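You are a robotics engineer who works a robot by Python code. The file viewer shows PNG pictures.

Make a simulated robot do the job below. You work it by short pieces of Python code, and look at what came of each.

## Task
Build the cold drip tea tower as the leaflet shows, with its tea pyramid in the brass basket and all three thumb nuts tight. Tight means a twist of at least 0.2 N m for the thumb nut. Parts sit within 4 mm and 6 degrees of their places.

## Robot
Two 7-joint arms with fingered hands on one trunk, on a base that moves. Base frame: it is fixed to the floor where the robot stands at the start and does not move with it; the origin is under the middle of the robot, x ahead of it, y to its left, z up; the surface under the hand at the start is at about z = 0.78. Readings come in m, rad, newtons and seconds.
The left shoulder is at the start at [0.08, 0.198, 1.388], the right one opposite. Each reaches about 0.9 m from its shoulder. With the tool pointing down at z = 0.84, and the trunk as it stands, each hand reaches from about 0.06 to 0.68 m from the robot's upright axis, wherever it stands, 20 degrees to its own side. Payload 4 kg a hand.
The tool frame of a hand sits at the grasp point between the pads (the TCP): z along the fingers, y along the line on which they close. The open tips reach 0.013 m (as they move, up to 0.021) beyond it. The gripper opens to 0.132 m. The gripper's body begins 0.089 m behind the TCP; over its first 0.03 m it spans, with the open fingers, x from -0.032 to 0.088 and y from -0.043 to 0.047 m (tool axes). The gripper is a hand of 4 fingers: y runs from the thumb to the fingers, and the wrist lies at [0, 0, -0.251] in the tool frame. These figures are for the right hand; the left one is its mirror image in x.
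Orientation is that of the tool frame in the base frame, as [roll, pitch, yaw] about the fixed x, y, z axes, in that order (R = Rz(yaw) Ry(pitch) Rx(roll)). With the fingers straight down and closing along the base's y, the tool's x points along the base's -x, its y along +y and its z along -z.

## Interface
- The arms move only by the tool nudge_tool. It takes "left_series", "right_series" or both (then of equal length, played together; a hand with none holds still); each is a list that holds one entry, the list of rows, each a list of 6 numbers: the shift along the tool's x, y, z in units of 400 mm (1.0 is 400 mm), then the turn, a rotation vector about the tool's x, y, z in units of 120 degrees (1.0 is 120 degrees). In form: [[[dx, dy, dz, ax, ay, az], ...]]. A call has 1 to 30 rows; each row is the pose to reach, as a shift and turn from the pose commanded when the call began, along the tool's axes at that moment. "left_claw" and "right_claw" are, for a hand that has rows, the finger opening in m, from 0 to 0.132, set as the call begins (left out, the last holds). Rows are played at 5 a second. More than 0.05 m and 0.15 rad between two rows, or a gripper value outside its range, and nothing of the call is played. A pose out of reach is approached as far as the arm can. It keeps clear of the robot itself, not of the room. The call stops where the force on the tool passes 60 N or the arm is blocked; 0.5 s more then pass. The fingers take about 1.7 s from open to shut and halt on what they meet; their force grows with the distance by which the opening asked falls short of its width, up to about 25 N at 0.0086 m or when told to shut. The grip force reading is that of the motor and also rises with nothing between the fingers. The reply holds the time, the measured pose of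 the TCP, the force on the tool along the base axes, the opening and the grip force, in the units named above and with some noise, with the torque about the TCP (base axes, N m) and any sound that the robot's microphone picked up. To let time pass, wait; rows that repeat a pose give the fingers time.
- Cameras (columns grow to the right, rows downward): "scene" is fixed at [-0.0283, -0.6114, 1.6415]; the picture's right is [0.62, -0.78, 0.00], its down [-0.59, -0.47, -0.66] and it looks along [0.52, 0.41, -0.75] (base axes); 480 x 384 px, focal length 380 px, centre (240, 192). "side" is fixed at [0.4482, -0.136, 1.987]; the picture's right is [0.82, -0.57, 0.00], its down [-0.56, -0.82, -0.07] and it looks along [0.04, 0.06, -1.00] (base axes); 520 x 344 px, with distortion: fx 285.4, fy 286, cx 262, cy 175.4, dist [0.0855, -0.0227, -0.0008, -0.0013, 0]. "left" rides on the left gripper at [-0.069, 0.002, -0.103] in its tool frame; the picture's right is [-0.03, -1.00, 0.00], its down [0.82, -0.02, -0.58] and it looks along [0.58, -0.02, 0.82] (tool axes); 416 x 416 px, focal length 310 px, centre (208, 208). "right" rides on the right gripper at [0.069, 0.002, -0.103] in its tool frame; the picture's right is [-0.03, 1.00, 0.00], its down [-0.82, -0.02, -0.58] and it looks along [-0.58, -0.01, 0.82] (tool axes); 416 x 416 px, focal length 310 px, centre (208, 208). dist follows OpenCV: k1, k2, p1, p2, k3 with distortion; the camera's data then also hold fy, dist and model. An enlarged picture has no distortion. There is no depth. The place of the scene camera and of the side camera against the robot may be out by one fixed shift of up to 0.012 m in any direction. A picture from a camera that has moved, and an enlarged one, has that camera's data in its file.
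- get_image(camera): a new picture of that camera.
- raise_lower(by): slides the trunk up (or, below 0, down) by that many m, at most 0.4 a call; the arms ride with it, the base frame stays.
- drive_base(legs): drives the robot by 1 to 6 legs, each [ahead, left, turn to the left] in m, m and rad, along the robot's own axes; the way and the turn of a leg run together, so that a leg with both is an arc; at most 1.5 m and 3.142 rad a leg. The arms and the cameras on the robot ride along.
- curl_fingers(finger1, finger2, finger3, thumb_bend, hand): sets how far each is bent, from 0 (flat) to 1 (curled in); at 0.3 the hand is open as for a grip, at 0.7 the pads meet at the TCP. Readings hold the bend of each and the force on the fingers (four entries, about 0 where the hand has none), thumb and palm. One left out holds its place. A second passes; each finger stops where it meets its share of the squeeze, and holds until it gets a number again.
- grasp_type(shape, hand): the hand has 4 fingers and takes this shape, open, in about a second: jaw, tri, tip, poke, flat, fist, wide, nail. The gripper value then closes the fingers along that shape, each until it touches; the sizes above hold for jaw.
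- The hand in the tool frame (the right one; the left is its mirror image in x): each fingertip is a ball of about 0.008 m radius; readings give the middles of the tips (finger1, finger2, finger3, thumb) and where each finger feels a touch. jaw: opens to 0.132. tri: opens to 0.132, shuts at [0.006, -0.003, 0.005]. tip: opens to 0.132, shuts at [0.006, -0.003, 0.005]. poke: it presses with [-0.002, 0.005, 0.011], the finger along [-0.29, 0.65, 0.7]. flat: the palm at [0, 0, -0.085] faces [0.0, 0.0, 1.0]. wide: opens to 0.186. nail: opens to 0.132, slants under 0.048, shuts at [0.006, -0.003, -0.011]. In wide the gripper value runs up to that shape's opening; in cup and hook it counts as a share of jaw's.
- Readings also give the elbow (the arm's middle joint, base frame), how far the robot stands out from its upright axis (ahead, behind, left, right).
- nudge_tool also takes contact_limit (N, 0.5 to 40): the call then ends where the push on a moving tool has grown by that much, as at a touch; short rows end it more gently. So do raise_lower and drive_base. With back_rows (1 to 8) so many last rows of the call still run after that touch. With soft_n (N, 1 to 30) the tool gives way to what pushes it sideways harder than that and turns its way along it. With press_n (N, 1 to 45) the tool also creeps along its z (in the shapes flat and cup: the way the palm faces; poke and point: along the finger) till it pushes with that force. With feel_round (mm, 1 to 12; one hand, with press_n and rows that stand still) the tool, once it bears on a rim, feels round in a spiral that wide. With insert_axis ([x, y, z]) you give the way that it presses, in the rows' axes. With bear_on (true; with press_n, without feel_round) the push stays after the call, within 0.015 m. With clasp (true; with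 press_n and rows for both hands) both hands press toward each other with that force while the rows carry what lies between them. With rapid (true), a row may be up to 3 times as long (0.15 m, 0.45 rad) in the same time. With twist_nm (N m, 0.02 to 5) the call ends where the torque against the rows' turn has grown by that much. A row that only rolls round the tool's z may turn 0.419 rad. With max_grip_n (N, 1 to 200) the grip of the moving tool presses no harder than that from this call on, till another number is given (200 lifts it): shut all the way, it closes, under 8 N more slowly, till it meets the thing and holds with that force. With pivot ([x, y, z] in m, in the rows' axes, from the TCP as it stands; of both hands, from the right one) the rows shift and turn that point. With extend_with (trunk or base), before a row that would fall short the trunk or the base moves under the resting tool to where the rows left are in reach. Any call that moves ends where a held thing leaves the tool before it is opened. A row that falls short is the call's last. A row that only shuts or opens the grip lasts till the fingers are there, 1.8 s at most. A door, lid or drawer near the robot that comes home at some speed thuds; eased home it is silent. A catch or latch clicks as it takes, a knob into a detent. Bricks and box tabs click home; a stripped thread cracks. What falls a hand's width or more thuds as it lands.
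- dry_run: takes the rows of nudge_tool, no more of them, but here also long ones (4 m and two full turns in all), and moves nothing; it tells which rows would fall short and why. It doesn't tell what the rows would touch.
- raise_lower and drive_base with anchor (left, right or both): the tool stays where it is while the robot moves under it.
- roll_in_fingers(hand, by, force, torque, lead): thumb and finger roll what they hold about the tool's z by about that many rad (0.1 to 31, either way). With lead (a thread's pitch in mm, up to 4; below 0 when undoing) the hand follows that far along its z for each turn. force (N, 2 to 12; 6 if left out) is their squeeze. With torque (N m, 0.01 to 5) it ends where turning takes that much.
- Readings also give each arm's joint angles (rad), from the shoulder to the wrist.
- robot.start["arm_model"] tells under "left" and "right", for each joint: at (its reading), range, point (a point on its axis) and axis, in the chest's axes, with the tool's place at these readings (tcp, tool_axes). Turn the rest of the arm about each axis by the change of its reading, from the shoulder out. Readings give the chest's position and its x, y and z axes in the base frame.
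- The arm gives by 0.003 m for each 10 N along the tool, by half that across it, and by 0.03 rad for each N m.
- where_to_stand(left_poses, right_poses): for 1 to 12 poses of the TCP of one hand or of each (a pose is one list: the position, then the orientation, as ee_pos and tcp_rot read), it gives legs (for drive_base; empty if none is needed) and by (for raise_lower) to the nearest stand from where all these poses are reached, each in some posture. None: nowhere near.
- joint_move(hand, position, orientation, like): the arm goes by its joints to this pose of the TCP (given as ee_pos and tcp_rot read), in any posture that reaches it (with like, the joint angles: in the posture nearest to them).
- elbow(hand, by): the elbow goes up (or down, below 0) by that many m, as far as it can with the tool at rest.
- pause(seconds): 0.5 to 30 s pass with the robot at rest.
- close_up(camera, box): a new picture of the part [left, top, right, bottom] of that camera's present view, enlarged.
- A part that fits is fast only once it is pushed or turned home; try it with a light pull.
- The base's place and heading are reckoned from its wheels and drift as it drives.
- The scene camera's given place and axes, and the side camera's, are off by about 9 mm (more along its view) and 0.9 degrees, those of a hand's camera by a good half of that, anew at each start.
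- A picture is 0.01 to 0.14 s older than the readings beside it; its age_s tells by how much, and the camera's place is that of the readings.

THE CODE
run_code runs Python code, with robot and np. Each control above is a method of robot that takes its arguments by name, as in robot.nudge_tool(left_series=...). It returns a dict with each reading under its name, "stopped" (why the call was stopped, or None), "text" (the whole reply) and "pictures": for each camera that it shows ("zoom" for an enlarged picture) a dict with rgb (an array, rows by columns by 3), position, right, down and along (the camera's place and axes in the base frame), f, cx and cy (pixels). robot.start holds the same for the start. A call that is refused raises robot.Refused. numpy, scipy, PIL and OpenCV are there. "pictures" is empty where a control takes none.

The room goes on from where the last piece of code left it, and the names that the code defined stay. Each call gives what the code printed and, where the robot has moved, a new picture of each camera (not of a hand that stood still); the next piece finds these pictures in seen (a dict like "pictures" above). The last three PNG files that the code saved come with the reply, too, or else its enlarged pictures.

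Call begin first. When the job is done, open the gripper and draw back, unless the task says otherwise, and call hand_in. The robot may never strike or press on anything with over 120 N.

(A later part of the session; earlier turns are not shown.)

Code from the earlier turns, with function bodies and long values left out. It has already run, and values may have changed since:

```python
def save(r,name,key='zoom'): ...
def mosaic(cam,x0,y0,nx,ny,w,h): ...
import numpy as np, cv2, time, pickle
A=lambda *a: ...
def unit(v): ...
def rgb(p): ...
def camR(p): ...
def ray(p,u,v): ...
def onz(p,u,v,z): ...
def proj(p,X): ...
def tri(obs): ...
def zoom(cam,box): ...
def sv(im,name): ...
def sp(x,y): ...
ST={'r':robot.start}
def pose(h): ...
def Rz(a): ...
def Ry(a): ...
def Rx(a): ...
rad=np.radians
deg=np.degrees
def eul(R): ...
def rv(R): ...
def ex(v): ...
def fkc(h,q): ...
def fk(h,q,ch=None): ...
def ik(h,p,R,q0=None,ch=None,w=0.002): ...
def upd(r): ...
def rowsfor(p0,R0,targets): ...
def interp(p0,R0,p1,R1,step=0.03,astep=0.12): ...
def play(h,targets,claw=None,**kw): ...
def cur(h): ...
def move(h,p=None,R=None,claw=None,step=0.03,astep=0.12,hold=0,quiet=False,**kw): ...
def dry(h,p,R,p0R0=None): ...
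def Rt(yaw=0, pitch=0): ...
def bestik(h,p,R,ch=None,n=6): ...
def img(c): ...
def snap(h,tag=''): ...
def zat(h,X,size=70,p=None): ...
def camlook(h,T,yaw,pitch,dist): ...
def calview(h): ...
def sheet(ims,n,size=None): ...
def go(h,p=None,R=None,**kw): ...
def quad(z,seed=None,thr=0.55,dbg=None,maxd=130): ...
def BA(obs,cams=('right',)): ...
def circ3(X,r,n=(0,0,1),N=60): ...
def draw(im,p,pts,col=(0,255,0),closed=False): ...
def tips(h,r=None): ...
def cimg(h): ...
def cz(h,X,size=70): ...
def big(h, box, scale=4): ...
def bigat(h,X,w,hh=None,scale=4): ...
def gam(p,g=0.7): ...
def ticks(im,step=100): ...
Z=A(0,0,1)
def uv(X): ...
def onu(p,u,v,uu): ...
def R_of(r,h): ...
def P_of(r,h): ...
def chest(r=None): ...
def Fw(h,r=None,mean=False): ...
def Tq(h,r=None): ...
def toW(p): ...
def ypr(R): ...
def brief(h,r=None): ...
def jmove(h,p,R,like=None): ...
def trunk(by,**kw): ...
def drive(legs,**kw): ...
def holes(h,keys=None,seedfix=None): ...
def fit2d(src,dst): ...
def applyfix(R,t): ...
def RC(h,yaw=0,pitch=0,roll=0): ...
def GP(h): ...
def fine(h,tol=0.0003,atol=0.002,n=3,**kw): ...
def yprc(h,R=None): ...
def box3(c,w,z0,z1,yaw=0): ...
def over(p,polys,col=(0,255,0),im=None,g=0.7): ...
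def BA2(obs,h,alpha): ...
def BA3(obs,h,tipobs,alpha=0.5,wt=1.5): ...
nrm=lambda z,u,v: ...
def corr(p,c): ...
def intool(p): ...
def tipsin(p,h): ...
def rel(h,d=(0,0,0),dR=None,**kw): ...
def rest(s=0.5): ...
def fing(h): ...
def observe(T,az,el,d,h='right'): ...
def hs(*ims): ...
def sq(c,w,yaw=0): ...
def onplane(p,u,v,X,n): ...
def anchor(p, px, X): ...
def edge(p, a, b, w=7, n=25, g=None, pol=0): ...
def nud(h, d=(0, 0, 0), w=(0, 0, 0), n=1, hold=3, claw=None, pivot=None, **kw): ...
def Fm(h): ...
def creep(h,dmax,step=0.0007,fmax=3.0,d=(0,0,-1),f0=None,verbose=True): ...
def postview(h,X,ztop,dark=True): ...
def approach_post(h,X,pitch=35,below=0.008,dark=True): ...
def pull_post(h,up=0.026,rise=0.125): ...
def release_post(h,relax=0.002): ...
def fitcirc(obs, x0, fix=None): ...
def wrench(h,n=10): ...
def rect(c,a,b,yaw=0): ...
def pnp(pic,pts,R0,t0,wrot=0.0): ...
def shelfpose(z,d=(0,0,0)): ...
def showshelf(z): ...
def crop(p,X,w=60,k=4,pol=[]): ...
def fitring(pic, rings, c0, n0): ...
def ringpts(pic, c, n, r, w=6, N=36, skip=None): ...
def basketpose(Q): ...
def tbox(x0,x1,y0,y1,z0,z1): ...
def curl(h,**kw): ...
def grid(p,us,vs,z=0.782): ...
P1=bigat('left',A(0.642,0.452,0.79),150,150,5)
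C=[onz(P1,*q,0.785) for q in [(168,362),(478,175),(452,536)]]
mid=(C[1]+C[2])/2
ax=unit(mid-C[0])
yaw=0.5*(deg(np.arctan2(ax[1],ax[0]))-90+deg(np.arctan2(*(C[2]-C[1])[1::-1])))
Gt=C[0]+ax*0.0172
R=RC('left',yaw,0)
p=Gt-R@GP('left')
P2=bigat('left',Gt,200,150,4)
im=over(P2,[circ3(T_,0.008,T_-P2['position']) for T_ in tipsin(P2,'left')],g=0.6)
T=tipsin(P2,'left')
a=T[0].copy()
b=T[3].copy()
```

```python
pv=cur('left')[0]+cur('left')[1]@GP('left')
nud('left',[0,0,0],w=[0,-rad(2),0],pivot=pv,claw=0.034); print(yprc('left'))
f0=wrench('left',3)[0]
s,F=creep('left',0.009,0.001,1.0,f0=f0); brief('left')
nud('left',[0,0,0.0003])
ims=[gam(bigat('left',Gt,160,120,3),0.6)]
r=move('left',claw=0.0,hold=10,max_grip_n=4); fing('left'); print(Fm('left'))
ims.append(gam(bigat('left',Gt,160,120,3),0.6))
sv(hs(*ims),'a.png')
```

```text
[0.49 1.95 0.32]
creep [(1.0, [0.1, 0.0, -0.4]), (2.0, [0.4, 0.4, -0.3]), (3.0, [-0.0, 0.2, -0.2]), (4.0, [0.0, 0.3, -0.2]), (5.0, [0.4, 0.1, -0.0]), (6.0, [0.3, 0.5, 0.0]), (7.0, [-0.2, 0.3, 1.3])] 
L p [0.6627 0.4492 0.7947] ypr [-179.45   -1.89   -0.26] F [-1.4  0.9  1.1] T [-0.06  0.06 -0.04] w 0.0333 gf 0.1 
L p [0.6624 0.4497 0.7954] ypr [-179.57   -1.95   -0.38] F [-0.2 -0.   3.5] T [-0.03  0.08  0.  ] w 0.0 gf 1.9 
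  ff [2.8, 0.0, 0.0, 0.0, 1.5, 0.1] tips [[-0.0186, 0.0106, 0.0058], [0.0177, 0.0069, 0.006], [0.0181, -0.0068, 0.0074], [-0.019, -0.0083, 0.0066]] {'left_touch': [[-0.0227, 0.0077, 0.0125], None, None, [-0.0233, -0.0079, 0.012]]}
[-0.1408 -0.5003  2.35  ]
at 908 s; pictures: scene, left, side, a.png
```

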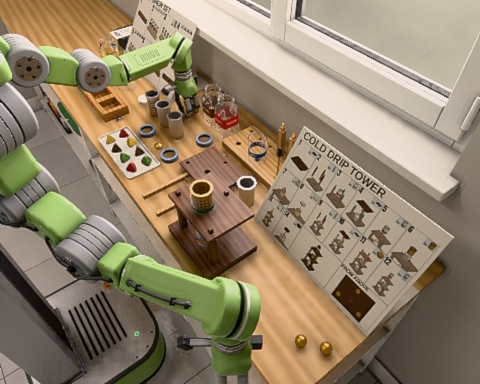

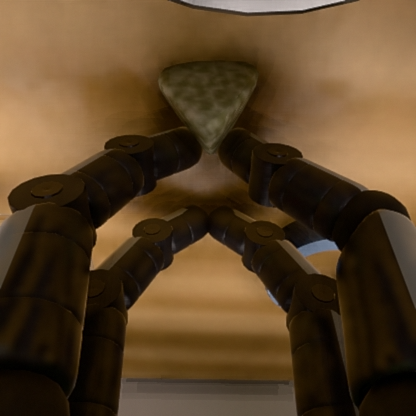

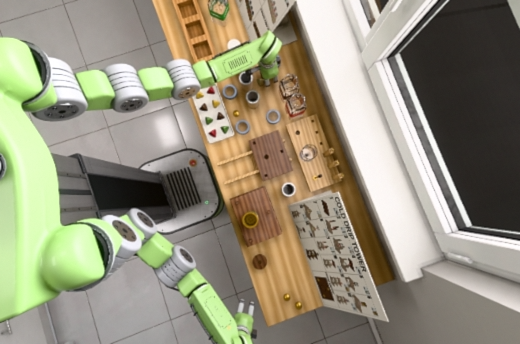

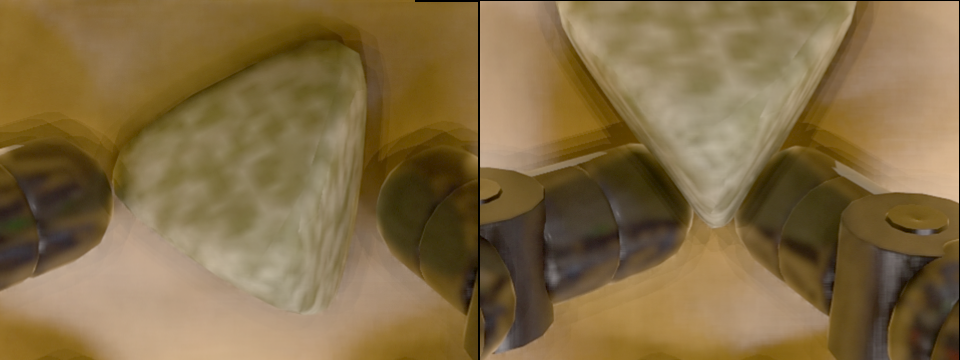

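```python
move('left',claw=0.05,hold=3,quiet=True,max_grip_n=200)
go('left',A(0.660,0.449,0.835),RC('left',0,0),step=0.012)
rest(0.5)
P1=bigat('left',A(0.63,0.45,0.79),150,150,5)
sv(ticks(gam(P1,0.6)),'a.png')
Pt=intool(cimg('left'))
for nm,j,b in [('nail18',(88,152),(161,170)),('nail44',(40,157),(122,167)),('jaw49',(70,143),(125,148)),('jaw0',(130,142),(182,148))]:
    J=onplane(Pt,*j,A(-0.028,0,0),(1,0,0)); B=onplane(Pt,*b,A(-0.018,0,0),(1,0,0)); d=B-J
    print(nm,J,B,deg(np.arctan2(-d[1],d[2])),np.hypot(d[1],d[2]))
```

```text
L p [0.6624 0.449  0.8338] ypr [-179.85   -0.06   -0.09] F [-0.1  0.5  0.1] T [-0.01 -0.01 -0.01] w 0.0504 gf 0.1 
nail18 [-0.028   0.0369 -0.021 ] [-0.018   0.0171 -0.0122] 66.31988241302072 0.02167555883641068
nail44 [-0.028   0.0492 -0.0251] [-0.018   0.0305 -0.0109] 52.648050874091865 0.023440685033818135
jaw49 [-0.028   0.0444 -0.0149] [-0.018   0.0329  0.0045] 30.648466763662285 0.022555023930871554
jaw0 [-0.028   0.0263 -0.0128] [-0.018   0.0113  0.006 ] 38.48227305350451 0.024026662681772996
at 912 s; pictures: scene, left, side, a.png
```

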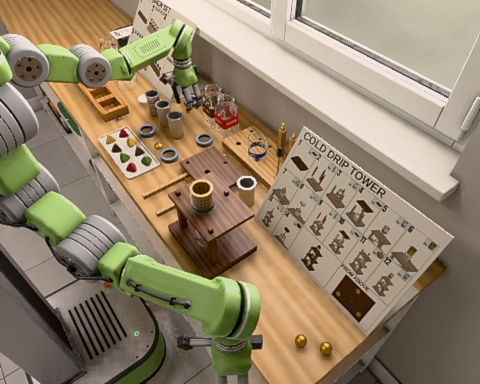

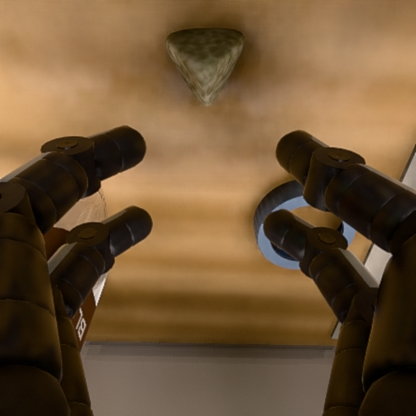

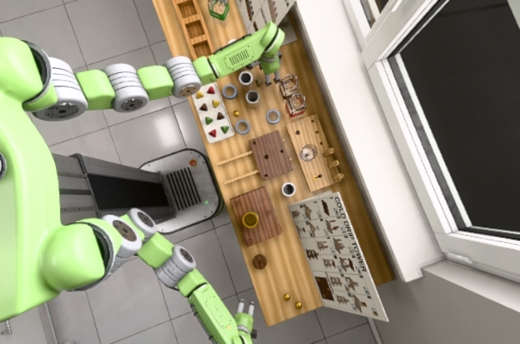

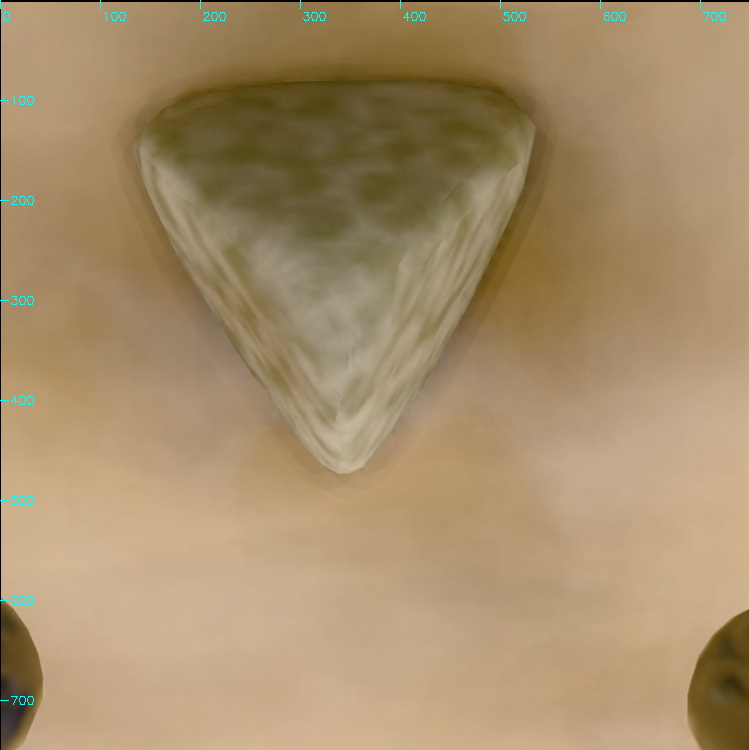

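```python
C=[onz(P1,*q,0.785) for q in [(343,472),(135,145),(535,125)]]
print(np.array(C)); face=onz(P1,340,80,0.785); print(face)
cen=np.mean(C,0); print(cen)
R=RC('left',0,0); p=A(face[0]-0.009+0.018,cen[1],0.8025); print(p)
go('left',p+0.035*Z,R,claw=0.05,step=0.012,quiet=True)
r=go('left',p,R,step=0.006,contact_limit=3)
rest(0.5); sv(gam(cimg('left'),0.6),'a.png'); sv(gam(bigat('scene',p+0.05*Z,80,80,7),0.7),'b.png')
```

```text
[[0.6405 0.4473 0.785 ]
 [0.6125 0.4282 0.785 ]
 [0.6098 0.4632 0.785 ]]
[0.607  0.4461 0.785 ]
[0.6209 0.4462 0.785 ]
[0.616  0.4462 0.8025]
L p [0.6164 0.4469 0.8005] ypr [179.98  -0.    -0.09] F [ 0.5 -0.8  0.4] T [0. 0. 0.] w 0.0504 gf 0.0
at 915 s; pictures: scene, left, side, a.png, b.png
```

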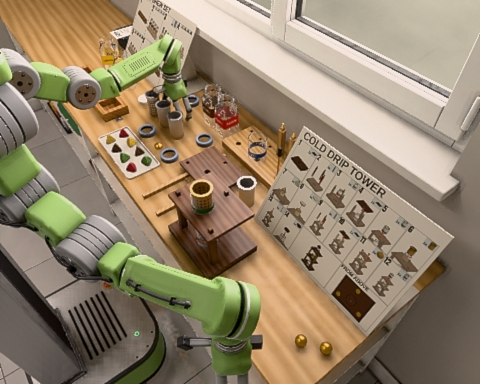

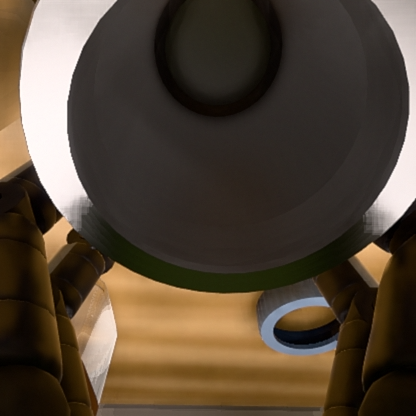

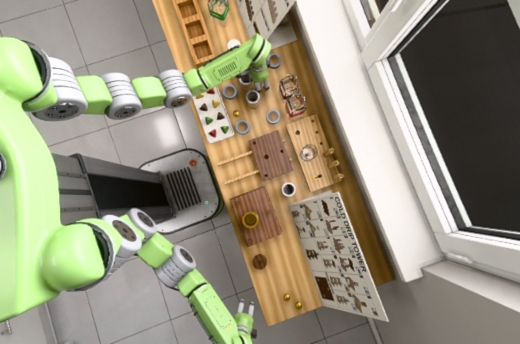

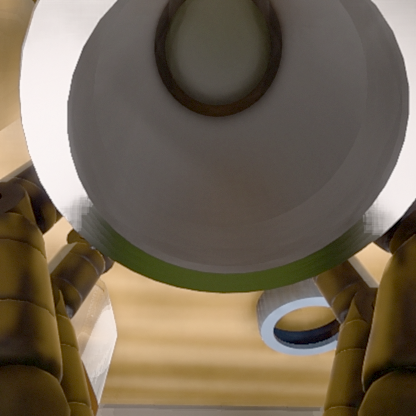

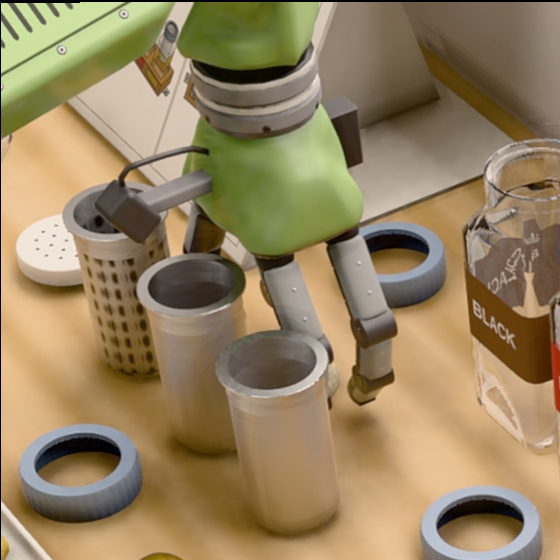

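```python
nud('left',[0.004,0,-0.0033])
r=move('left',claw=0.018,hold=8,max_grip_n=2); 
r=rel('left',[0.012,0,0],step=0.004,contact_limit=3)
r=move('left',claw=0.008,hold=5)
r=rel('left',[0.025,0.007,0],step=0.005,contact_limit=3); ims=[gam(cimg('left'),0.6)]
r=rel('left',[0.020,0.006,0],step=0.005,contact_limit=3); ims.append(gam(cimg('left'),0.6))
fing('left'); sv(hs(*ims),'a.png')
```

```text
L p [0.6208 0.4475 0.7987] ypr [179.98   0.06  -0.09] F [-0.5  0.5  0. ] T [ 0.03 -0.    0.  ] w 0.0183 gf 0.0 
L p [0.6329 0.4477 0.7983] ypr [179.98   0.17  -0.09] F [-0.  -0.2 -0.8] T [ 0.01 -0.01 -0.01] w 0.0183 gf 0.0 
L p [0.6324 0.4475 0.7978] ypr [179.98   0.06  -0.09] F [ 0.1 -0.5  0.3] T [ 0.02 -0.03 -0.02] w 0.007 gf 0.1 
L p [0.6578 0.4528 0.7992] ypr [179.98   0.17  -0.09] F [-0.2  0.1  0.6] T [ 0.   -0.01  0.02] w 0.007 gf 0.0 
L p [0.6789 0.4592 0.7976] ypr [179.98   0.06  -0.09] F [ 0.6 -0.5 -0.2] T [-0.04  0.03 -0.01] w 0.007 gf 0.1 
  ff [0.0, 0.0, 0.0, 0.1, 0.0, 0.1] tips [[-0.0179, 0.0121, 0.0045], [0.0182, 0.0125, 0.0049], [0.0175, -0.0109, 0.0053], [-0.0191, -0.0115, 0.0047]] {'left_touch': [[-0.023, 0.0324, 0.0139], None, None, None]}
at 925 s; pictures: scene, left, side, a.png
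```

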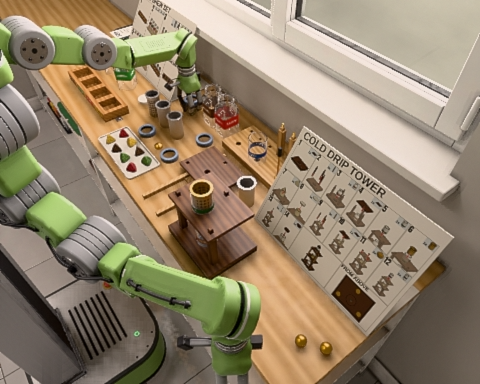

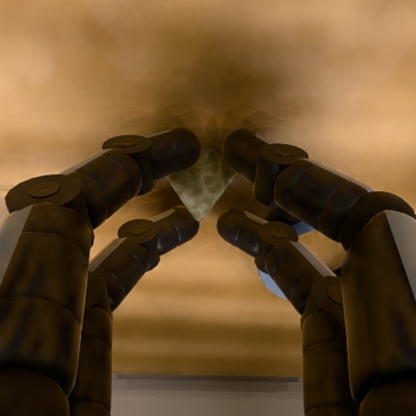

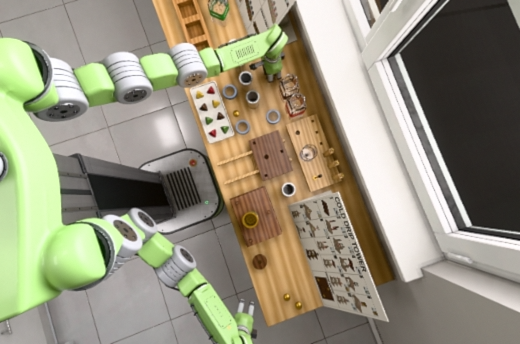

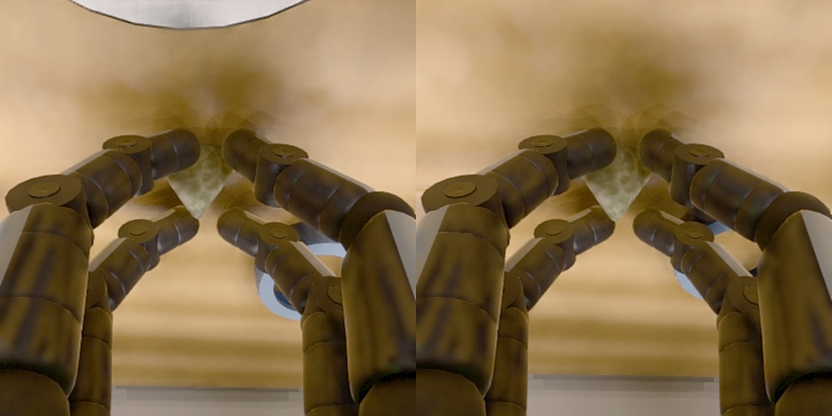

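```python
rel('left',[-0.003,-0.002,0],step=0.003,quiet=True)
move('left',claw=0.044,hold=3,quiet=True,max_grip_n=200)
go('left',cur('left')[0]+A(0,0,0.03),step=0.01,quiet=True)
go('left',A(0.665,0.457,0.955),step=0.025,quiet=True)
go('left',A(0.665,0.457,0.955),RC('left',-90,0))
r=upd(robot.grasp_type(shape='nail',hand='left')); 
move('left',claw=0.030,hold=3,quiet=True)
go('left',A(0.673,0.457,0.90),RC('left',-90,0),step=0.02)
rest(0.5)
P1=bigat('left',A(0.678,0.456,0.79),150,150,5)
sv(ticks(gam(P1,0.6)),'a.png'); sv(gam(bigat('scene',A(0.67,0.457,0.88),90,90,6),0.7),'b.png')
```

```text
L p [0.6651 0.4552 0.9551] ypr [89.74  0.17  0.15] F [-0.5  0.1  0. ] T [ 0.03 -0.01  0.03] w 0.0428 gf 0.0 
L p [0.6739 0.4578 0.9006] ypr [89.85  0.17  0.15] F [0.5 0.9 0.7] T [-0.04  0.02 -0.01] w 0.0288 gf 0.1
at 939 s; pictures: scene, left, side, a.png, b.png
```

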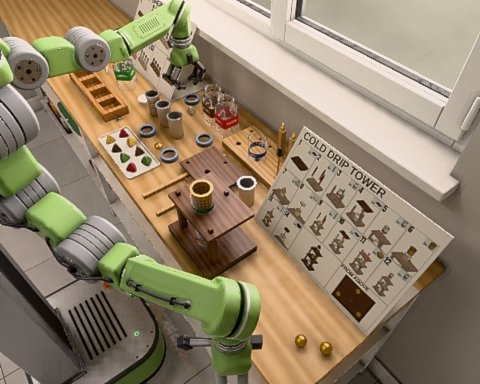

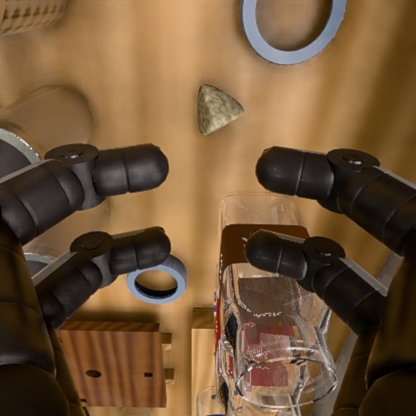

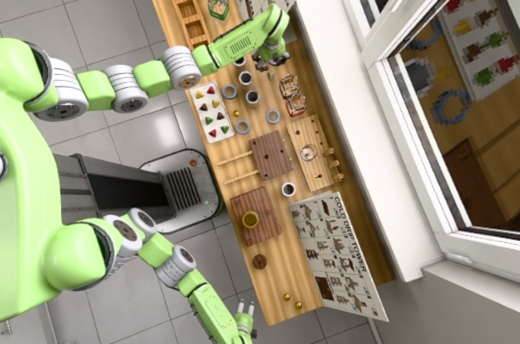

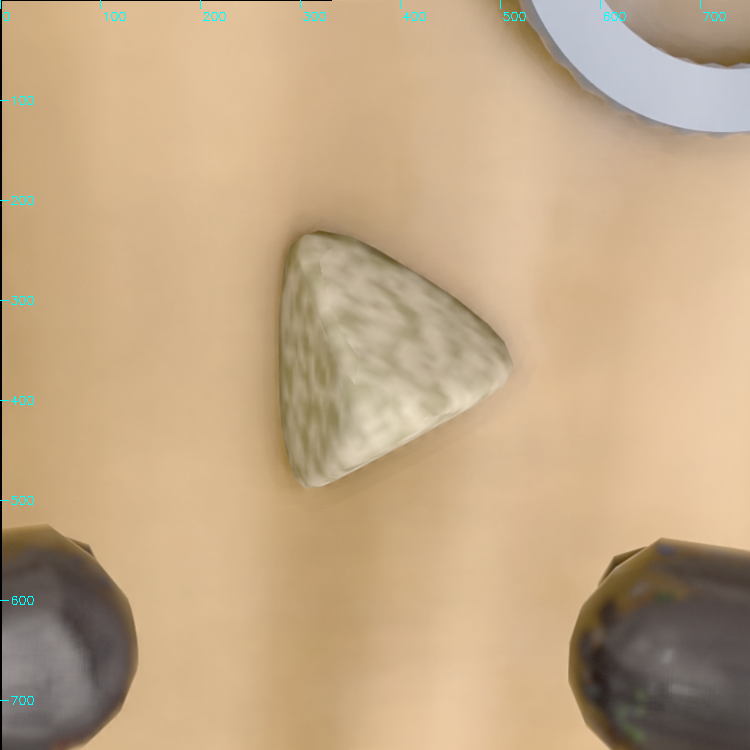

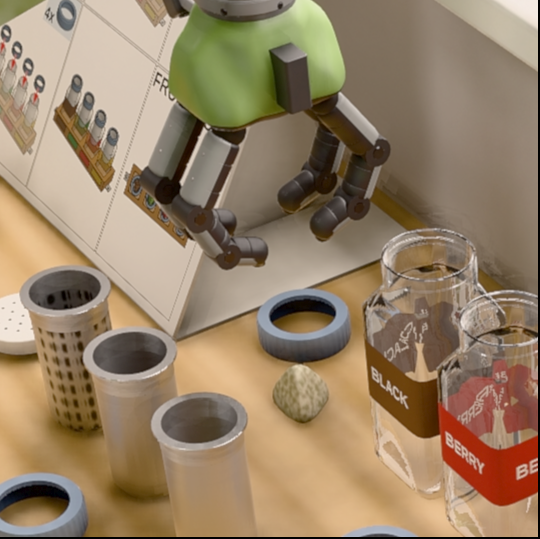

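```python
C=[onz(P1,*q,0.785) for q in [(513,364),(305,232),(305,488)]]
print(np.array(C)); cen=np.mean(C,0); print('cen',cen,'ring edge',onz(P1,720,131,0.797),onz(P1,600,95,0.797))
mid=(C[1]+C[2])/2; ax=unit(C[0]-mid); print(deg(np.arctan2(ax[1],ax[0])), deg(np.arctan2(*(C[1]-C[2])[1::-1]))-90)
R=RC('left',-90+0.3,0); p=cen-ax*0.006; p[2]=0.81
r=go('left',p,R,step=0.015,contact_limit=3)
rest(0.5)
P2=bigat('left',cen,200,200,4)
T=tipsin(P2,'left'); G=T.copy(); G[:,2]=0.785
im=over(P2,[G[[0,3]],G[[1,2]]]+[circ3(g,0.008,Z) for g in G],g=0.6)
print(P2['pt']); sv(ticks(im),'a.png')
```

```text
[[0.6978 0.4565 0.785 ]
 [0.6678 0.4737 0.785 ]
 [0.6684 0.4371 0.785 ]]
cen [0.678  0.4558 0.785 ] ring edge [0.7193 0.4899 0.797 ] [0.7039 0.4935 0.797 ]
2.219553059176106 0.9734995615741724
L p [0.674  0.4545 0.8093] ypr [90.42  0.29  0.21] F [-0.1 -0.5 -0.4] T [0.03 0.02 0.  ] w 0.0288 gf 0.1 
[0.6745 0.4544 0.8094]
at 944 s; pictures: scene, left, side, a.png
```

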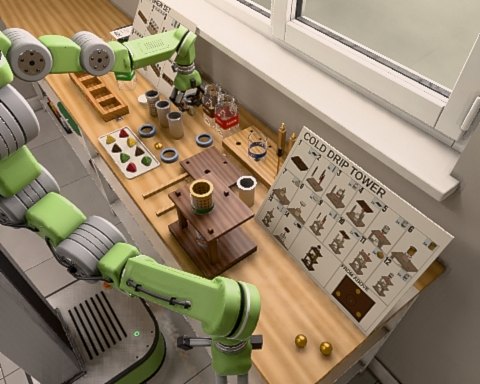

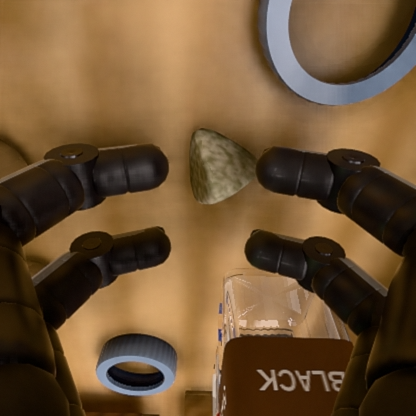

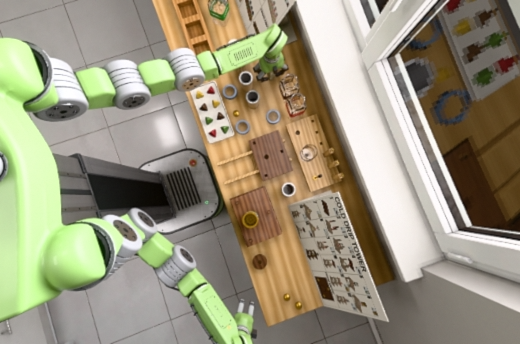

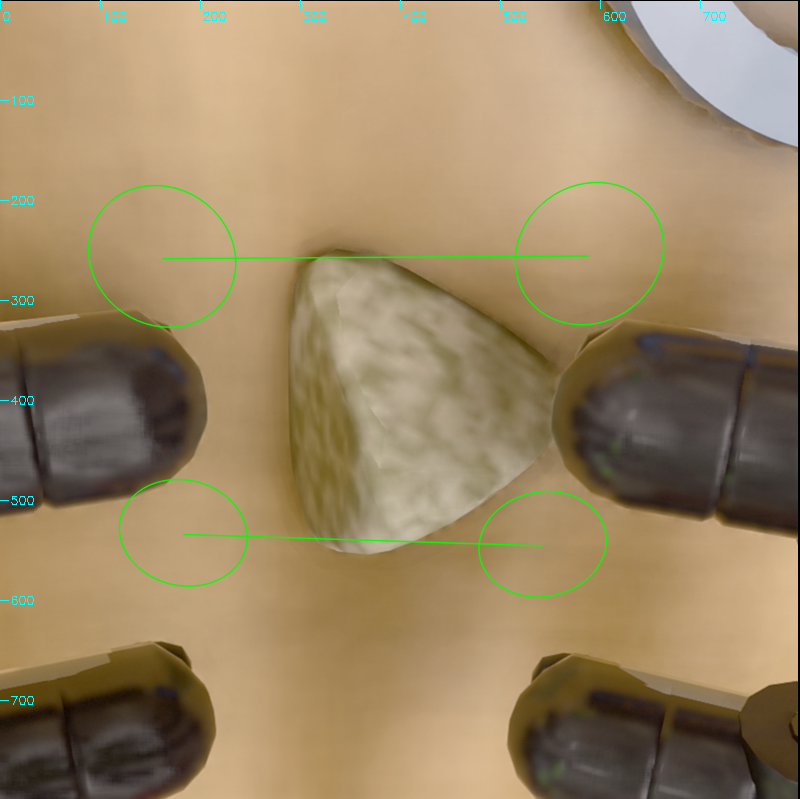

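```python
r=rel('left',[0,0,-0.025],step=0.005,contact_limit=3)
f0=wrench('left',3)[0]
s,F=creep('left',0.009,0.001,1.5,f0=f0); brief('left'); fing('left')
ims=[gam(bigat('left',cen,160,160,3),0.6)]
r=move('left',claw=0.014,hold=5); fing('left'); print(Fm('left'))
ims.append(gam(bigat('left',cen,160,160,3),0.6))
sv(hs(*ims),'a.png'); sv(gam(bigat('scene',A(0.67,0.457,0.82),80,80,7),0.7),'b.png')
```

```text
L p [0.6731 0.4555 0.7836] ypr [90.42  0.23  0.09] F [0.3 0.7 0. ] T [ 0.01  0.02 -0.02] w 0.0288 gf 0.1 
creep [(1.0, [-0.5, -0.1, -0.5]), (2.0, [-0.6, -0.0, -0.3]), (3.0, [-0.5, 0.0, 0.2]), (4.0, [-0.5, -0.3, 0.1]), (5.0, [-0.2, -0.3, -0.6]), (6.0, [-0.4, 0.2, -0.1]), (7.0, [-0.2, -0.4, 0.2]), (8.0, [-0.1, 0.1, 1.3]), (9.0, [-0.4, -0.2, 3.5])] 
L p [0.672  0.4547 0.7767] ypr [90.42  0.23 -0.03] F [-0.3  1.4  2.7] T [-0.03  0.08 -0.01] w 0.0303 gf 0.1 
  ff [1.0, 1.6, 0.3, 0.0, 0.1, 0.0] tips [[-0.0182, 0.0223, -0.0114], [0.0179, 0.023, -0.0114], [0.0184, -0.0224, -0.011], [-0.0191, -0.0224, -0.0104]] {'left_touch': [[-0.0174, 0.0179, -0.003], [0.02, 0.0181, -0.0026], [0.021, -0.0182, -0.0027], None]}
L p [0.6725 0.4545 0.777 ] ypr [90.42  0.34 -0.15] F [ 0.3 -0.7  2.7] T [-0.   -0.02 -0.05] w 0.0157 gf 0.0 
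  ff [0.0, 0.8, 0.7, 0.1, 1.6, 0.0] tips [[-0.018, 0.0166, -0.011], [0.0182, 0.0163, -0.0108], [0.0179, -0.0153, -0.0102], [-0.0179, -0.0155, -0.01]] {'left_touch': [None, [0.019, 0.0155, -0.003], [0.0178, -0.0155, -0.0031], [-0.0164, -0.0139, -0.0027]]}
[ 0.0657 -0.0555  2.57  ]
at 957 s; pictures: scene, left, side, a.png, b.png
```

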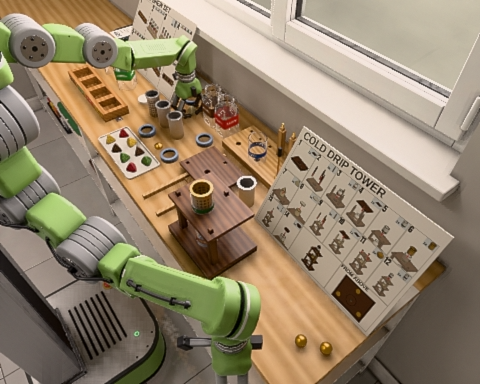

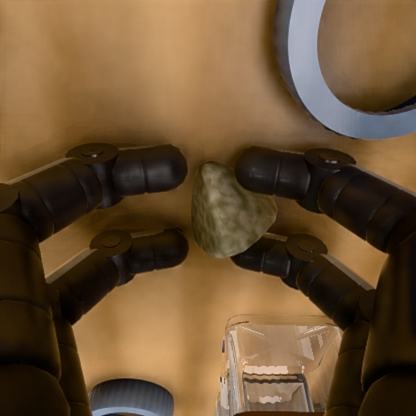

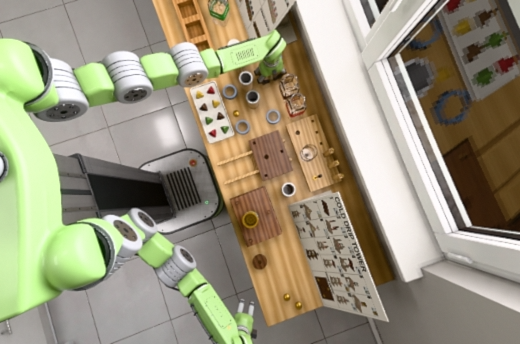

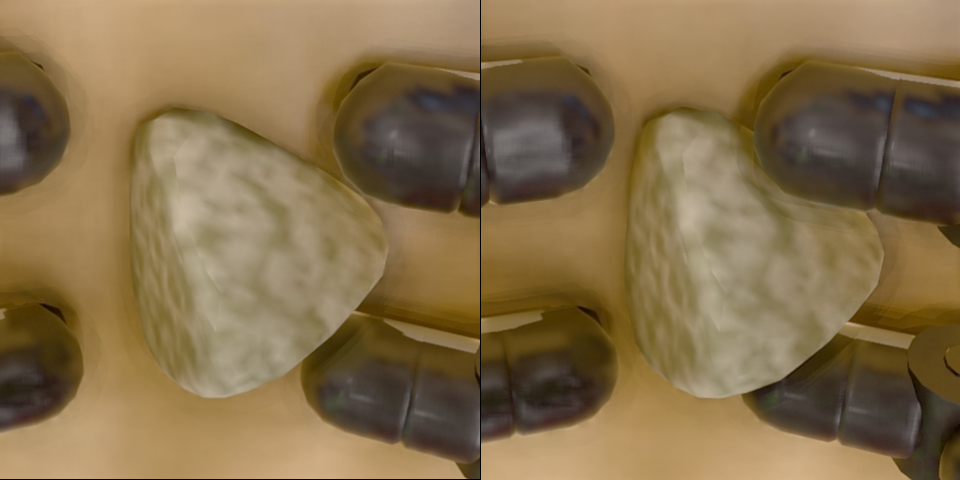

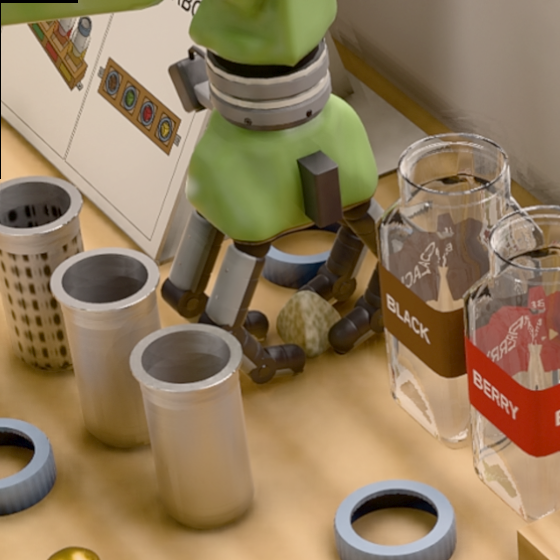

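```python
r=move('left',claw=0.0,hold=4,max_grip_n=5,press_n=3); fing('left'); print(Fm('left'))
ims=[gam(bigat('left',cen,160,160,3),0.6)]
r=rel('left',[0,0,0.004],step=0.002); fing('left')
ims.append(gam(bigat('left',cen,160,160,3),0.6))
sv(hs(*ims),'a.png'); sv(gam(bigat('scene',A(0.67,0.457,0.80),50,40,10),0.7),'b.png')
```

```text
L p [0.673  0.4555 0.7781] ypr [90.42  0.34 -0.03] F [-0.3 -0.2  3.4] T [-0.03 -0.04  0.  ] w 0.0041 gf 5.0 
  ff [5.8, 5.0, 7.9, 0.0, 5.4, 0.1] tips [[-0.0187, 0.0114, -0.0113], [0.018, 0.0123, -0.0113], [0.0181, -0.0084, -0.0111], [-0.0188, -0.0081, -0.0105]] {'left_touch': [[-0.0148, 0.0062, -0.0084], [0.0159, 0.0073, -0.0095], [0.0141, -0.0037, -0.0028], [-0.0137, -0.0037, -0.0032]]}
[ 0.4055 -0.0927  3.56  ]
L p [0.6725 0.4549 0.7811] ypr [90.42  0.23 -0.15] F [-0.2  0.4  1.4] T [ 0.01 -0.04  0.02] w 0.0034 gf 5.2 
  ff [5.5, 4.8, 6.8, 0.0, 6.5, 0.1] tips [[-0.0179, 0.0097, -0.0112], [0.0177, 0.0114, -0.0113], [0.0181, -0.0084, -0.0111], [-0.0188, -0.0081, -0.0105]] {'left_touch': [[-0.0147, 0.005, -0.0079], [0.015, 0.0063, -0.0078], [0.0149, -0.0033, -0.003], [-0.014, -0.0034, -0.0027]]}
at 960 s; pictures: scene, left, side, a.png, b.png
```

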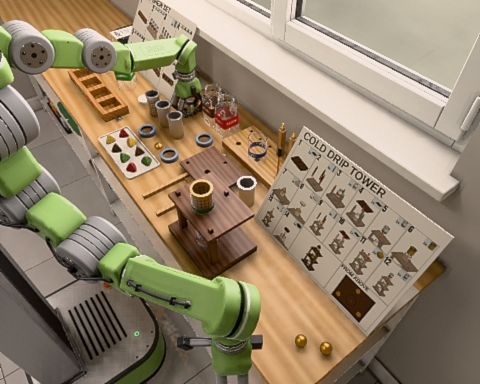

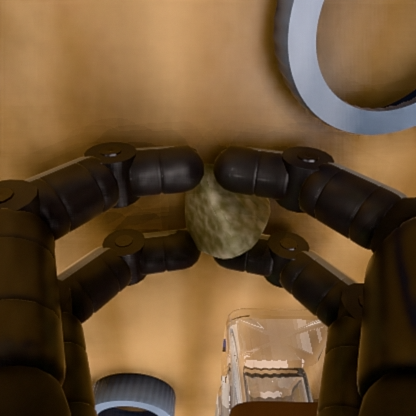

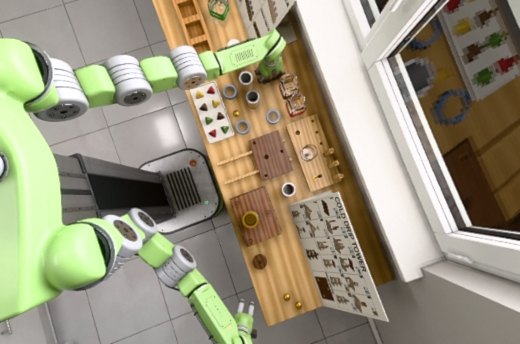

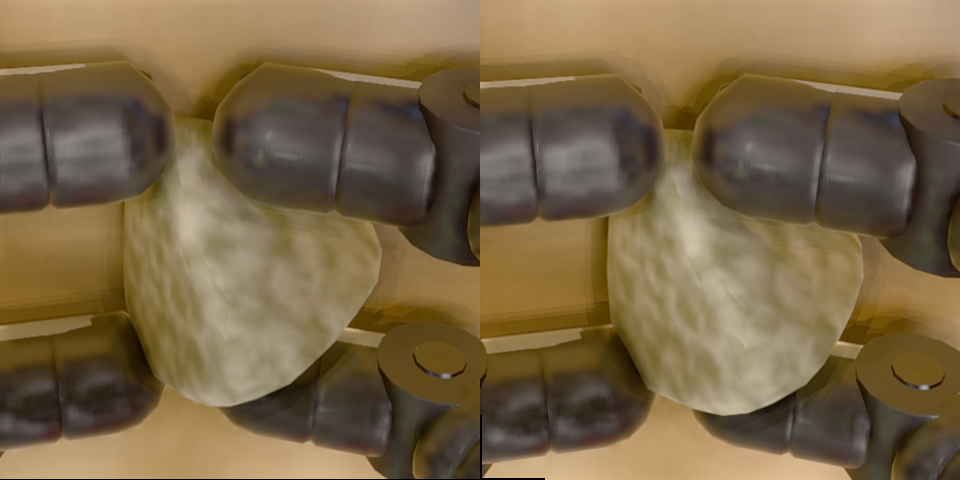

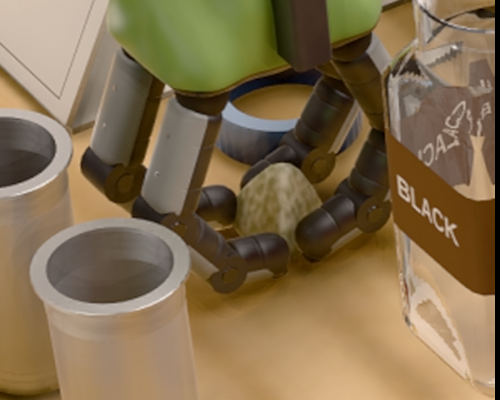

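```python
r=rel('left',[0,0,0.006],step=0.002); fing('left')
ims=[gam(big('left',[130,120,290,280],3),0.6)]
r=rest(3); fing('left'); brief('left')
ims.append(gam(big('left',[130,120,290,280],3),0.6))
sv(hs(*ims),'a.png'); sv(gam(bigat('scene',A(0.67,0.457,0.80),50,40,10),0.7),'b.png')
```

```text
L p [0.672  0.4558 0.7884] ypr [90.42  0.23 -0.03] F [ 0.8  0.3 -0.1] T [0.   0.   0.01] w 0.0024 gf 5.0 
  ff [4.9, 4.2, 5.3, 0.1, 4.4, 0.0] tips [[-0.0175, 0.0103, -0.0122], [0.0178, 0.0105, -0.0109], [0.0181, -0.0084, -0.0111], [-0.0188, -0.0081, -0.0105]] {'left_touch': [[-0.0147, 0.0042, -0.0084], [0.0151, 0.0039, -0.008], [0.0135, -0.0034, -0.003], [-0.0137, -0.0044, -0.004]]}
  ff [4.9, 4.1, 5.0, 0.0, 4.1, 0.0] tips [[-0.0182, 0.0096, -0.0112], [0.0178, 0.0105, -0.0109], [0.0183, -0.0087, -0.0115], [-0.0188, -0.0081, -0.0105]] {'left_touch': [[-0.0147, 0.0052, -0.0082], [0.0152, 0.0057, -0.0077], [0.0144, -0.0025, -0.0038], [-0.014, -0.0031, -0.005]]}
L p [0.6719 0.4558 0.7883] ypr [90.42  0.23 -0.03] F [-0.  -1.  -0.5] T [ 0.   -0.01 -0.02] w 0.0025 gf 5.3
at 964 s; pictures: scene, left, side, a.png, b.png
```

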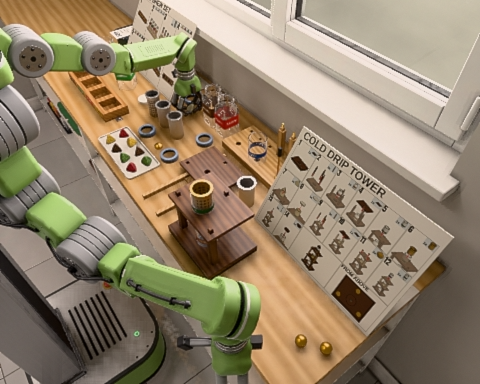

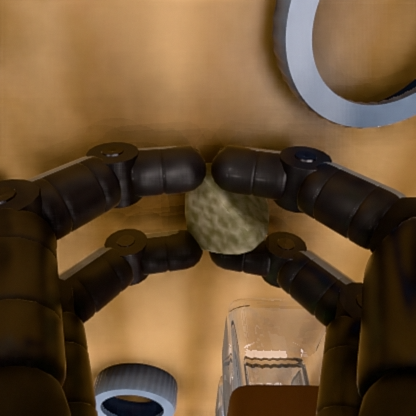

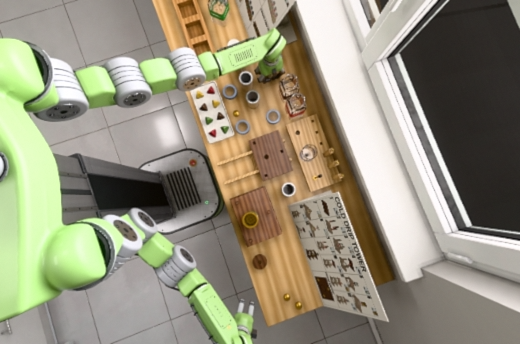

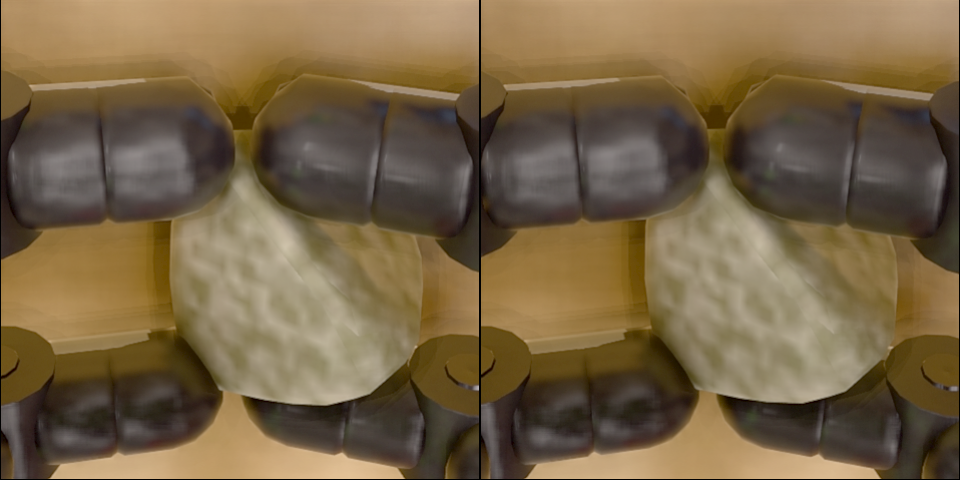

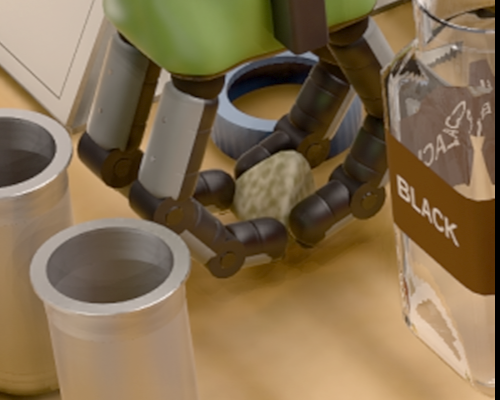

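```python
r=rel('left',[0,0,0.012],step=0.003); fing('left')
ims=[gam(big('left',[130,120,290,280],3),0.6)]
r=rest(8); fing('left'); brief('left')
ims.append(gam(big('left',[130,120,290,280],3),0.6))
sv(hs(*ims),'a.png'); sv(gam(bigat('scene',A(0.67,0.457,0.81),50,40,10),0.7),'b.png')
```

```text
L p [0.6723 0.4557 0.8004] ypr [90.42  0.23 -0.03] F [ 0.6 -0.   0.1] T [0.05 0.   0.  ] w 0.0025 gf 5.1 
  ff [4.8, 4.1, 5.0, 0.0, 4.0, 0.1] tips [[-0.0182, 0.0096, -0.0112], [0.0178, 0.0105, -0.0109], [0.0183, -0.0087, -0.0115], [-0.0188, -0.0081, -0.0105]] {'left_touch': [[-0.0157, 0.0055, -0.008], [0.0145, 0.005, -0.0078], [0.0137, -0.0026, -0.0041], [-0.0139, -0.0028, -0.005]]}
  ff [4.5, 5.6, 6.0, 0.1, 5.8, 0.0] tips [[-0.0182, 0.0096, -0.0112], [0.0178, 0.0105, -0.0109], [0.0183, -0.0087, -0.0115], [-0.0179, -0.0074, -0.0115]] {'left_touch': [[-0.0148, 0.0047, -0.0067], [0.0151, 0.0049, -0.0082], [0.0136, -0.0022, -0.0038], [-0.0135, -0.0025, -0.0041]]}
L p [0.6723 0.4556 0.8004] ypr [90.42  0.34 -0.03] F [ 0.2 -0.4 -0.8] T [-0.03 -0.01 -0.01] w 0.0022 gf 5.2
at 973 s; pictures: scene, left, side, a.png, b.png
```

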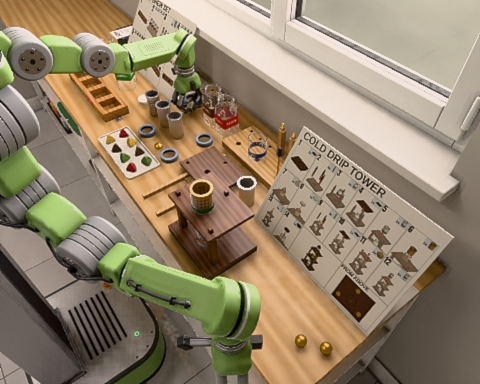

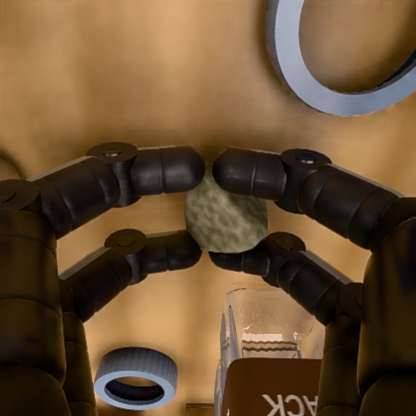

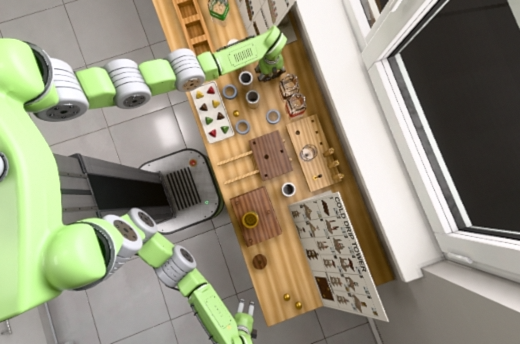

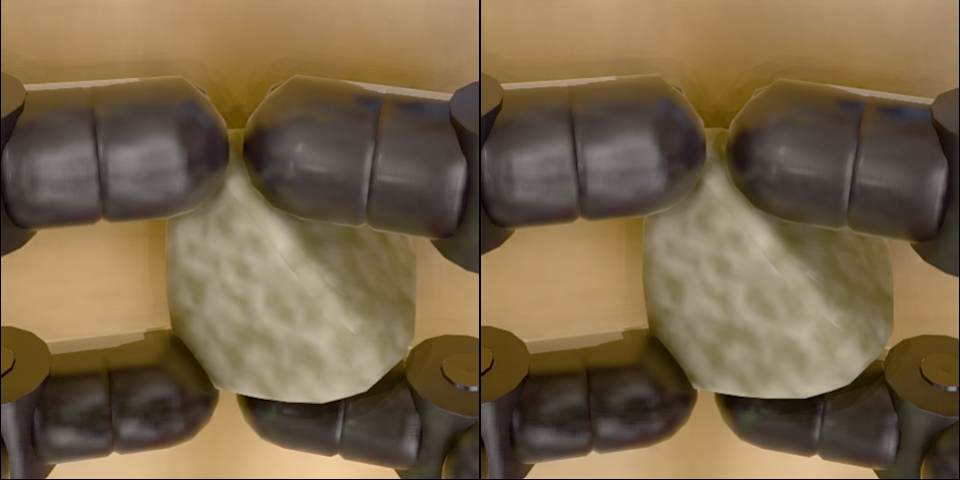

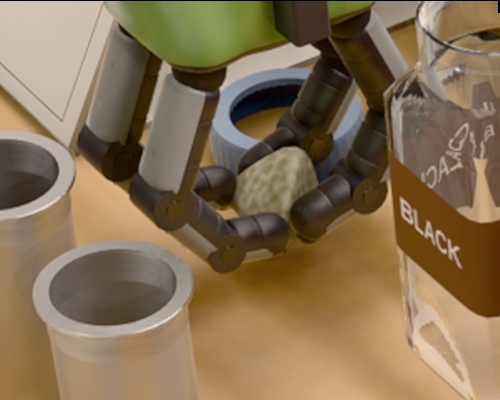

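```python
def held():
    r=ST['r']; print('  w',r['left_grip_width'],'ff',r['left_finger forces']); return min(r['left_finger forces'][0],r['left_finger forces'][1])>1
go('left',A(0.670,0.456,0.95),step=0.03,quiet=True); assert held()
trunk(0.125); assert held(); brief('left')
BK=A(0.4003,-0.074,1.005)
R=RC('left',-90,0)
print(dry('left',BK+A(-0.003,0,0.045),R)[:300])
go('left',A(0.52,0.25,1.06),R,step=0.035,quiet=True); assert held()
go('left',BK+A(-0.003,0,0.04),R,step=0.035); held()
rest(0.5)
P1=big('left',[90,40,330,280],3)
sv(ticks(over(P1,[circ3(BK,0.0267,Z),circ3(BK,0.0212,Z)],g=0.6)),'a.png')
```

```text
w 0.0014 ff [4.8, 4.9, 4.8, 0.0, 5.9, 0.0]
chest [0.0019 0.197  1.4027] None
  w 0.0014 ff [5.4, 5.1, 5.0, 0.1, 6.1, 0.1]
L p [0.6689 0.4579 1.0743] ypr [90.42  0.23 -0.03] F [0.1 0.5 0.9] T [-0.    0.02  0.01] w 0.0014 gf 4.5 
every row is in reach
left fingertips at the last pose, as now bent (base frame): [[0.363, -0.149, 1.061], [0.354, -0.183, 1.061], [0.371, -0.188, 1.061], [0.38, -0.153, 1.061]]
  w 0.0021 ff [5.2, 5.6, 4.7, 0.1, 5.0, 0.0]
L p [ 0.3992 -0.0748  1.0441] ypr [89.85 -0.06  0.15] F [-0.1 -0.4  0.8] T [ 0.02  0.01 -0.02] w 0.0022 gf 5.1 
  w 0.0022 ff [4.5, 4.7, 4.2, 0.0, 5.3, 0.0]
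at 982 s; pictures: scene, right, left, side, a.png
```

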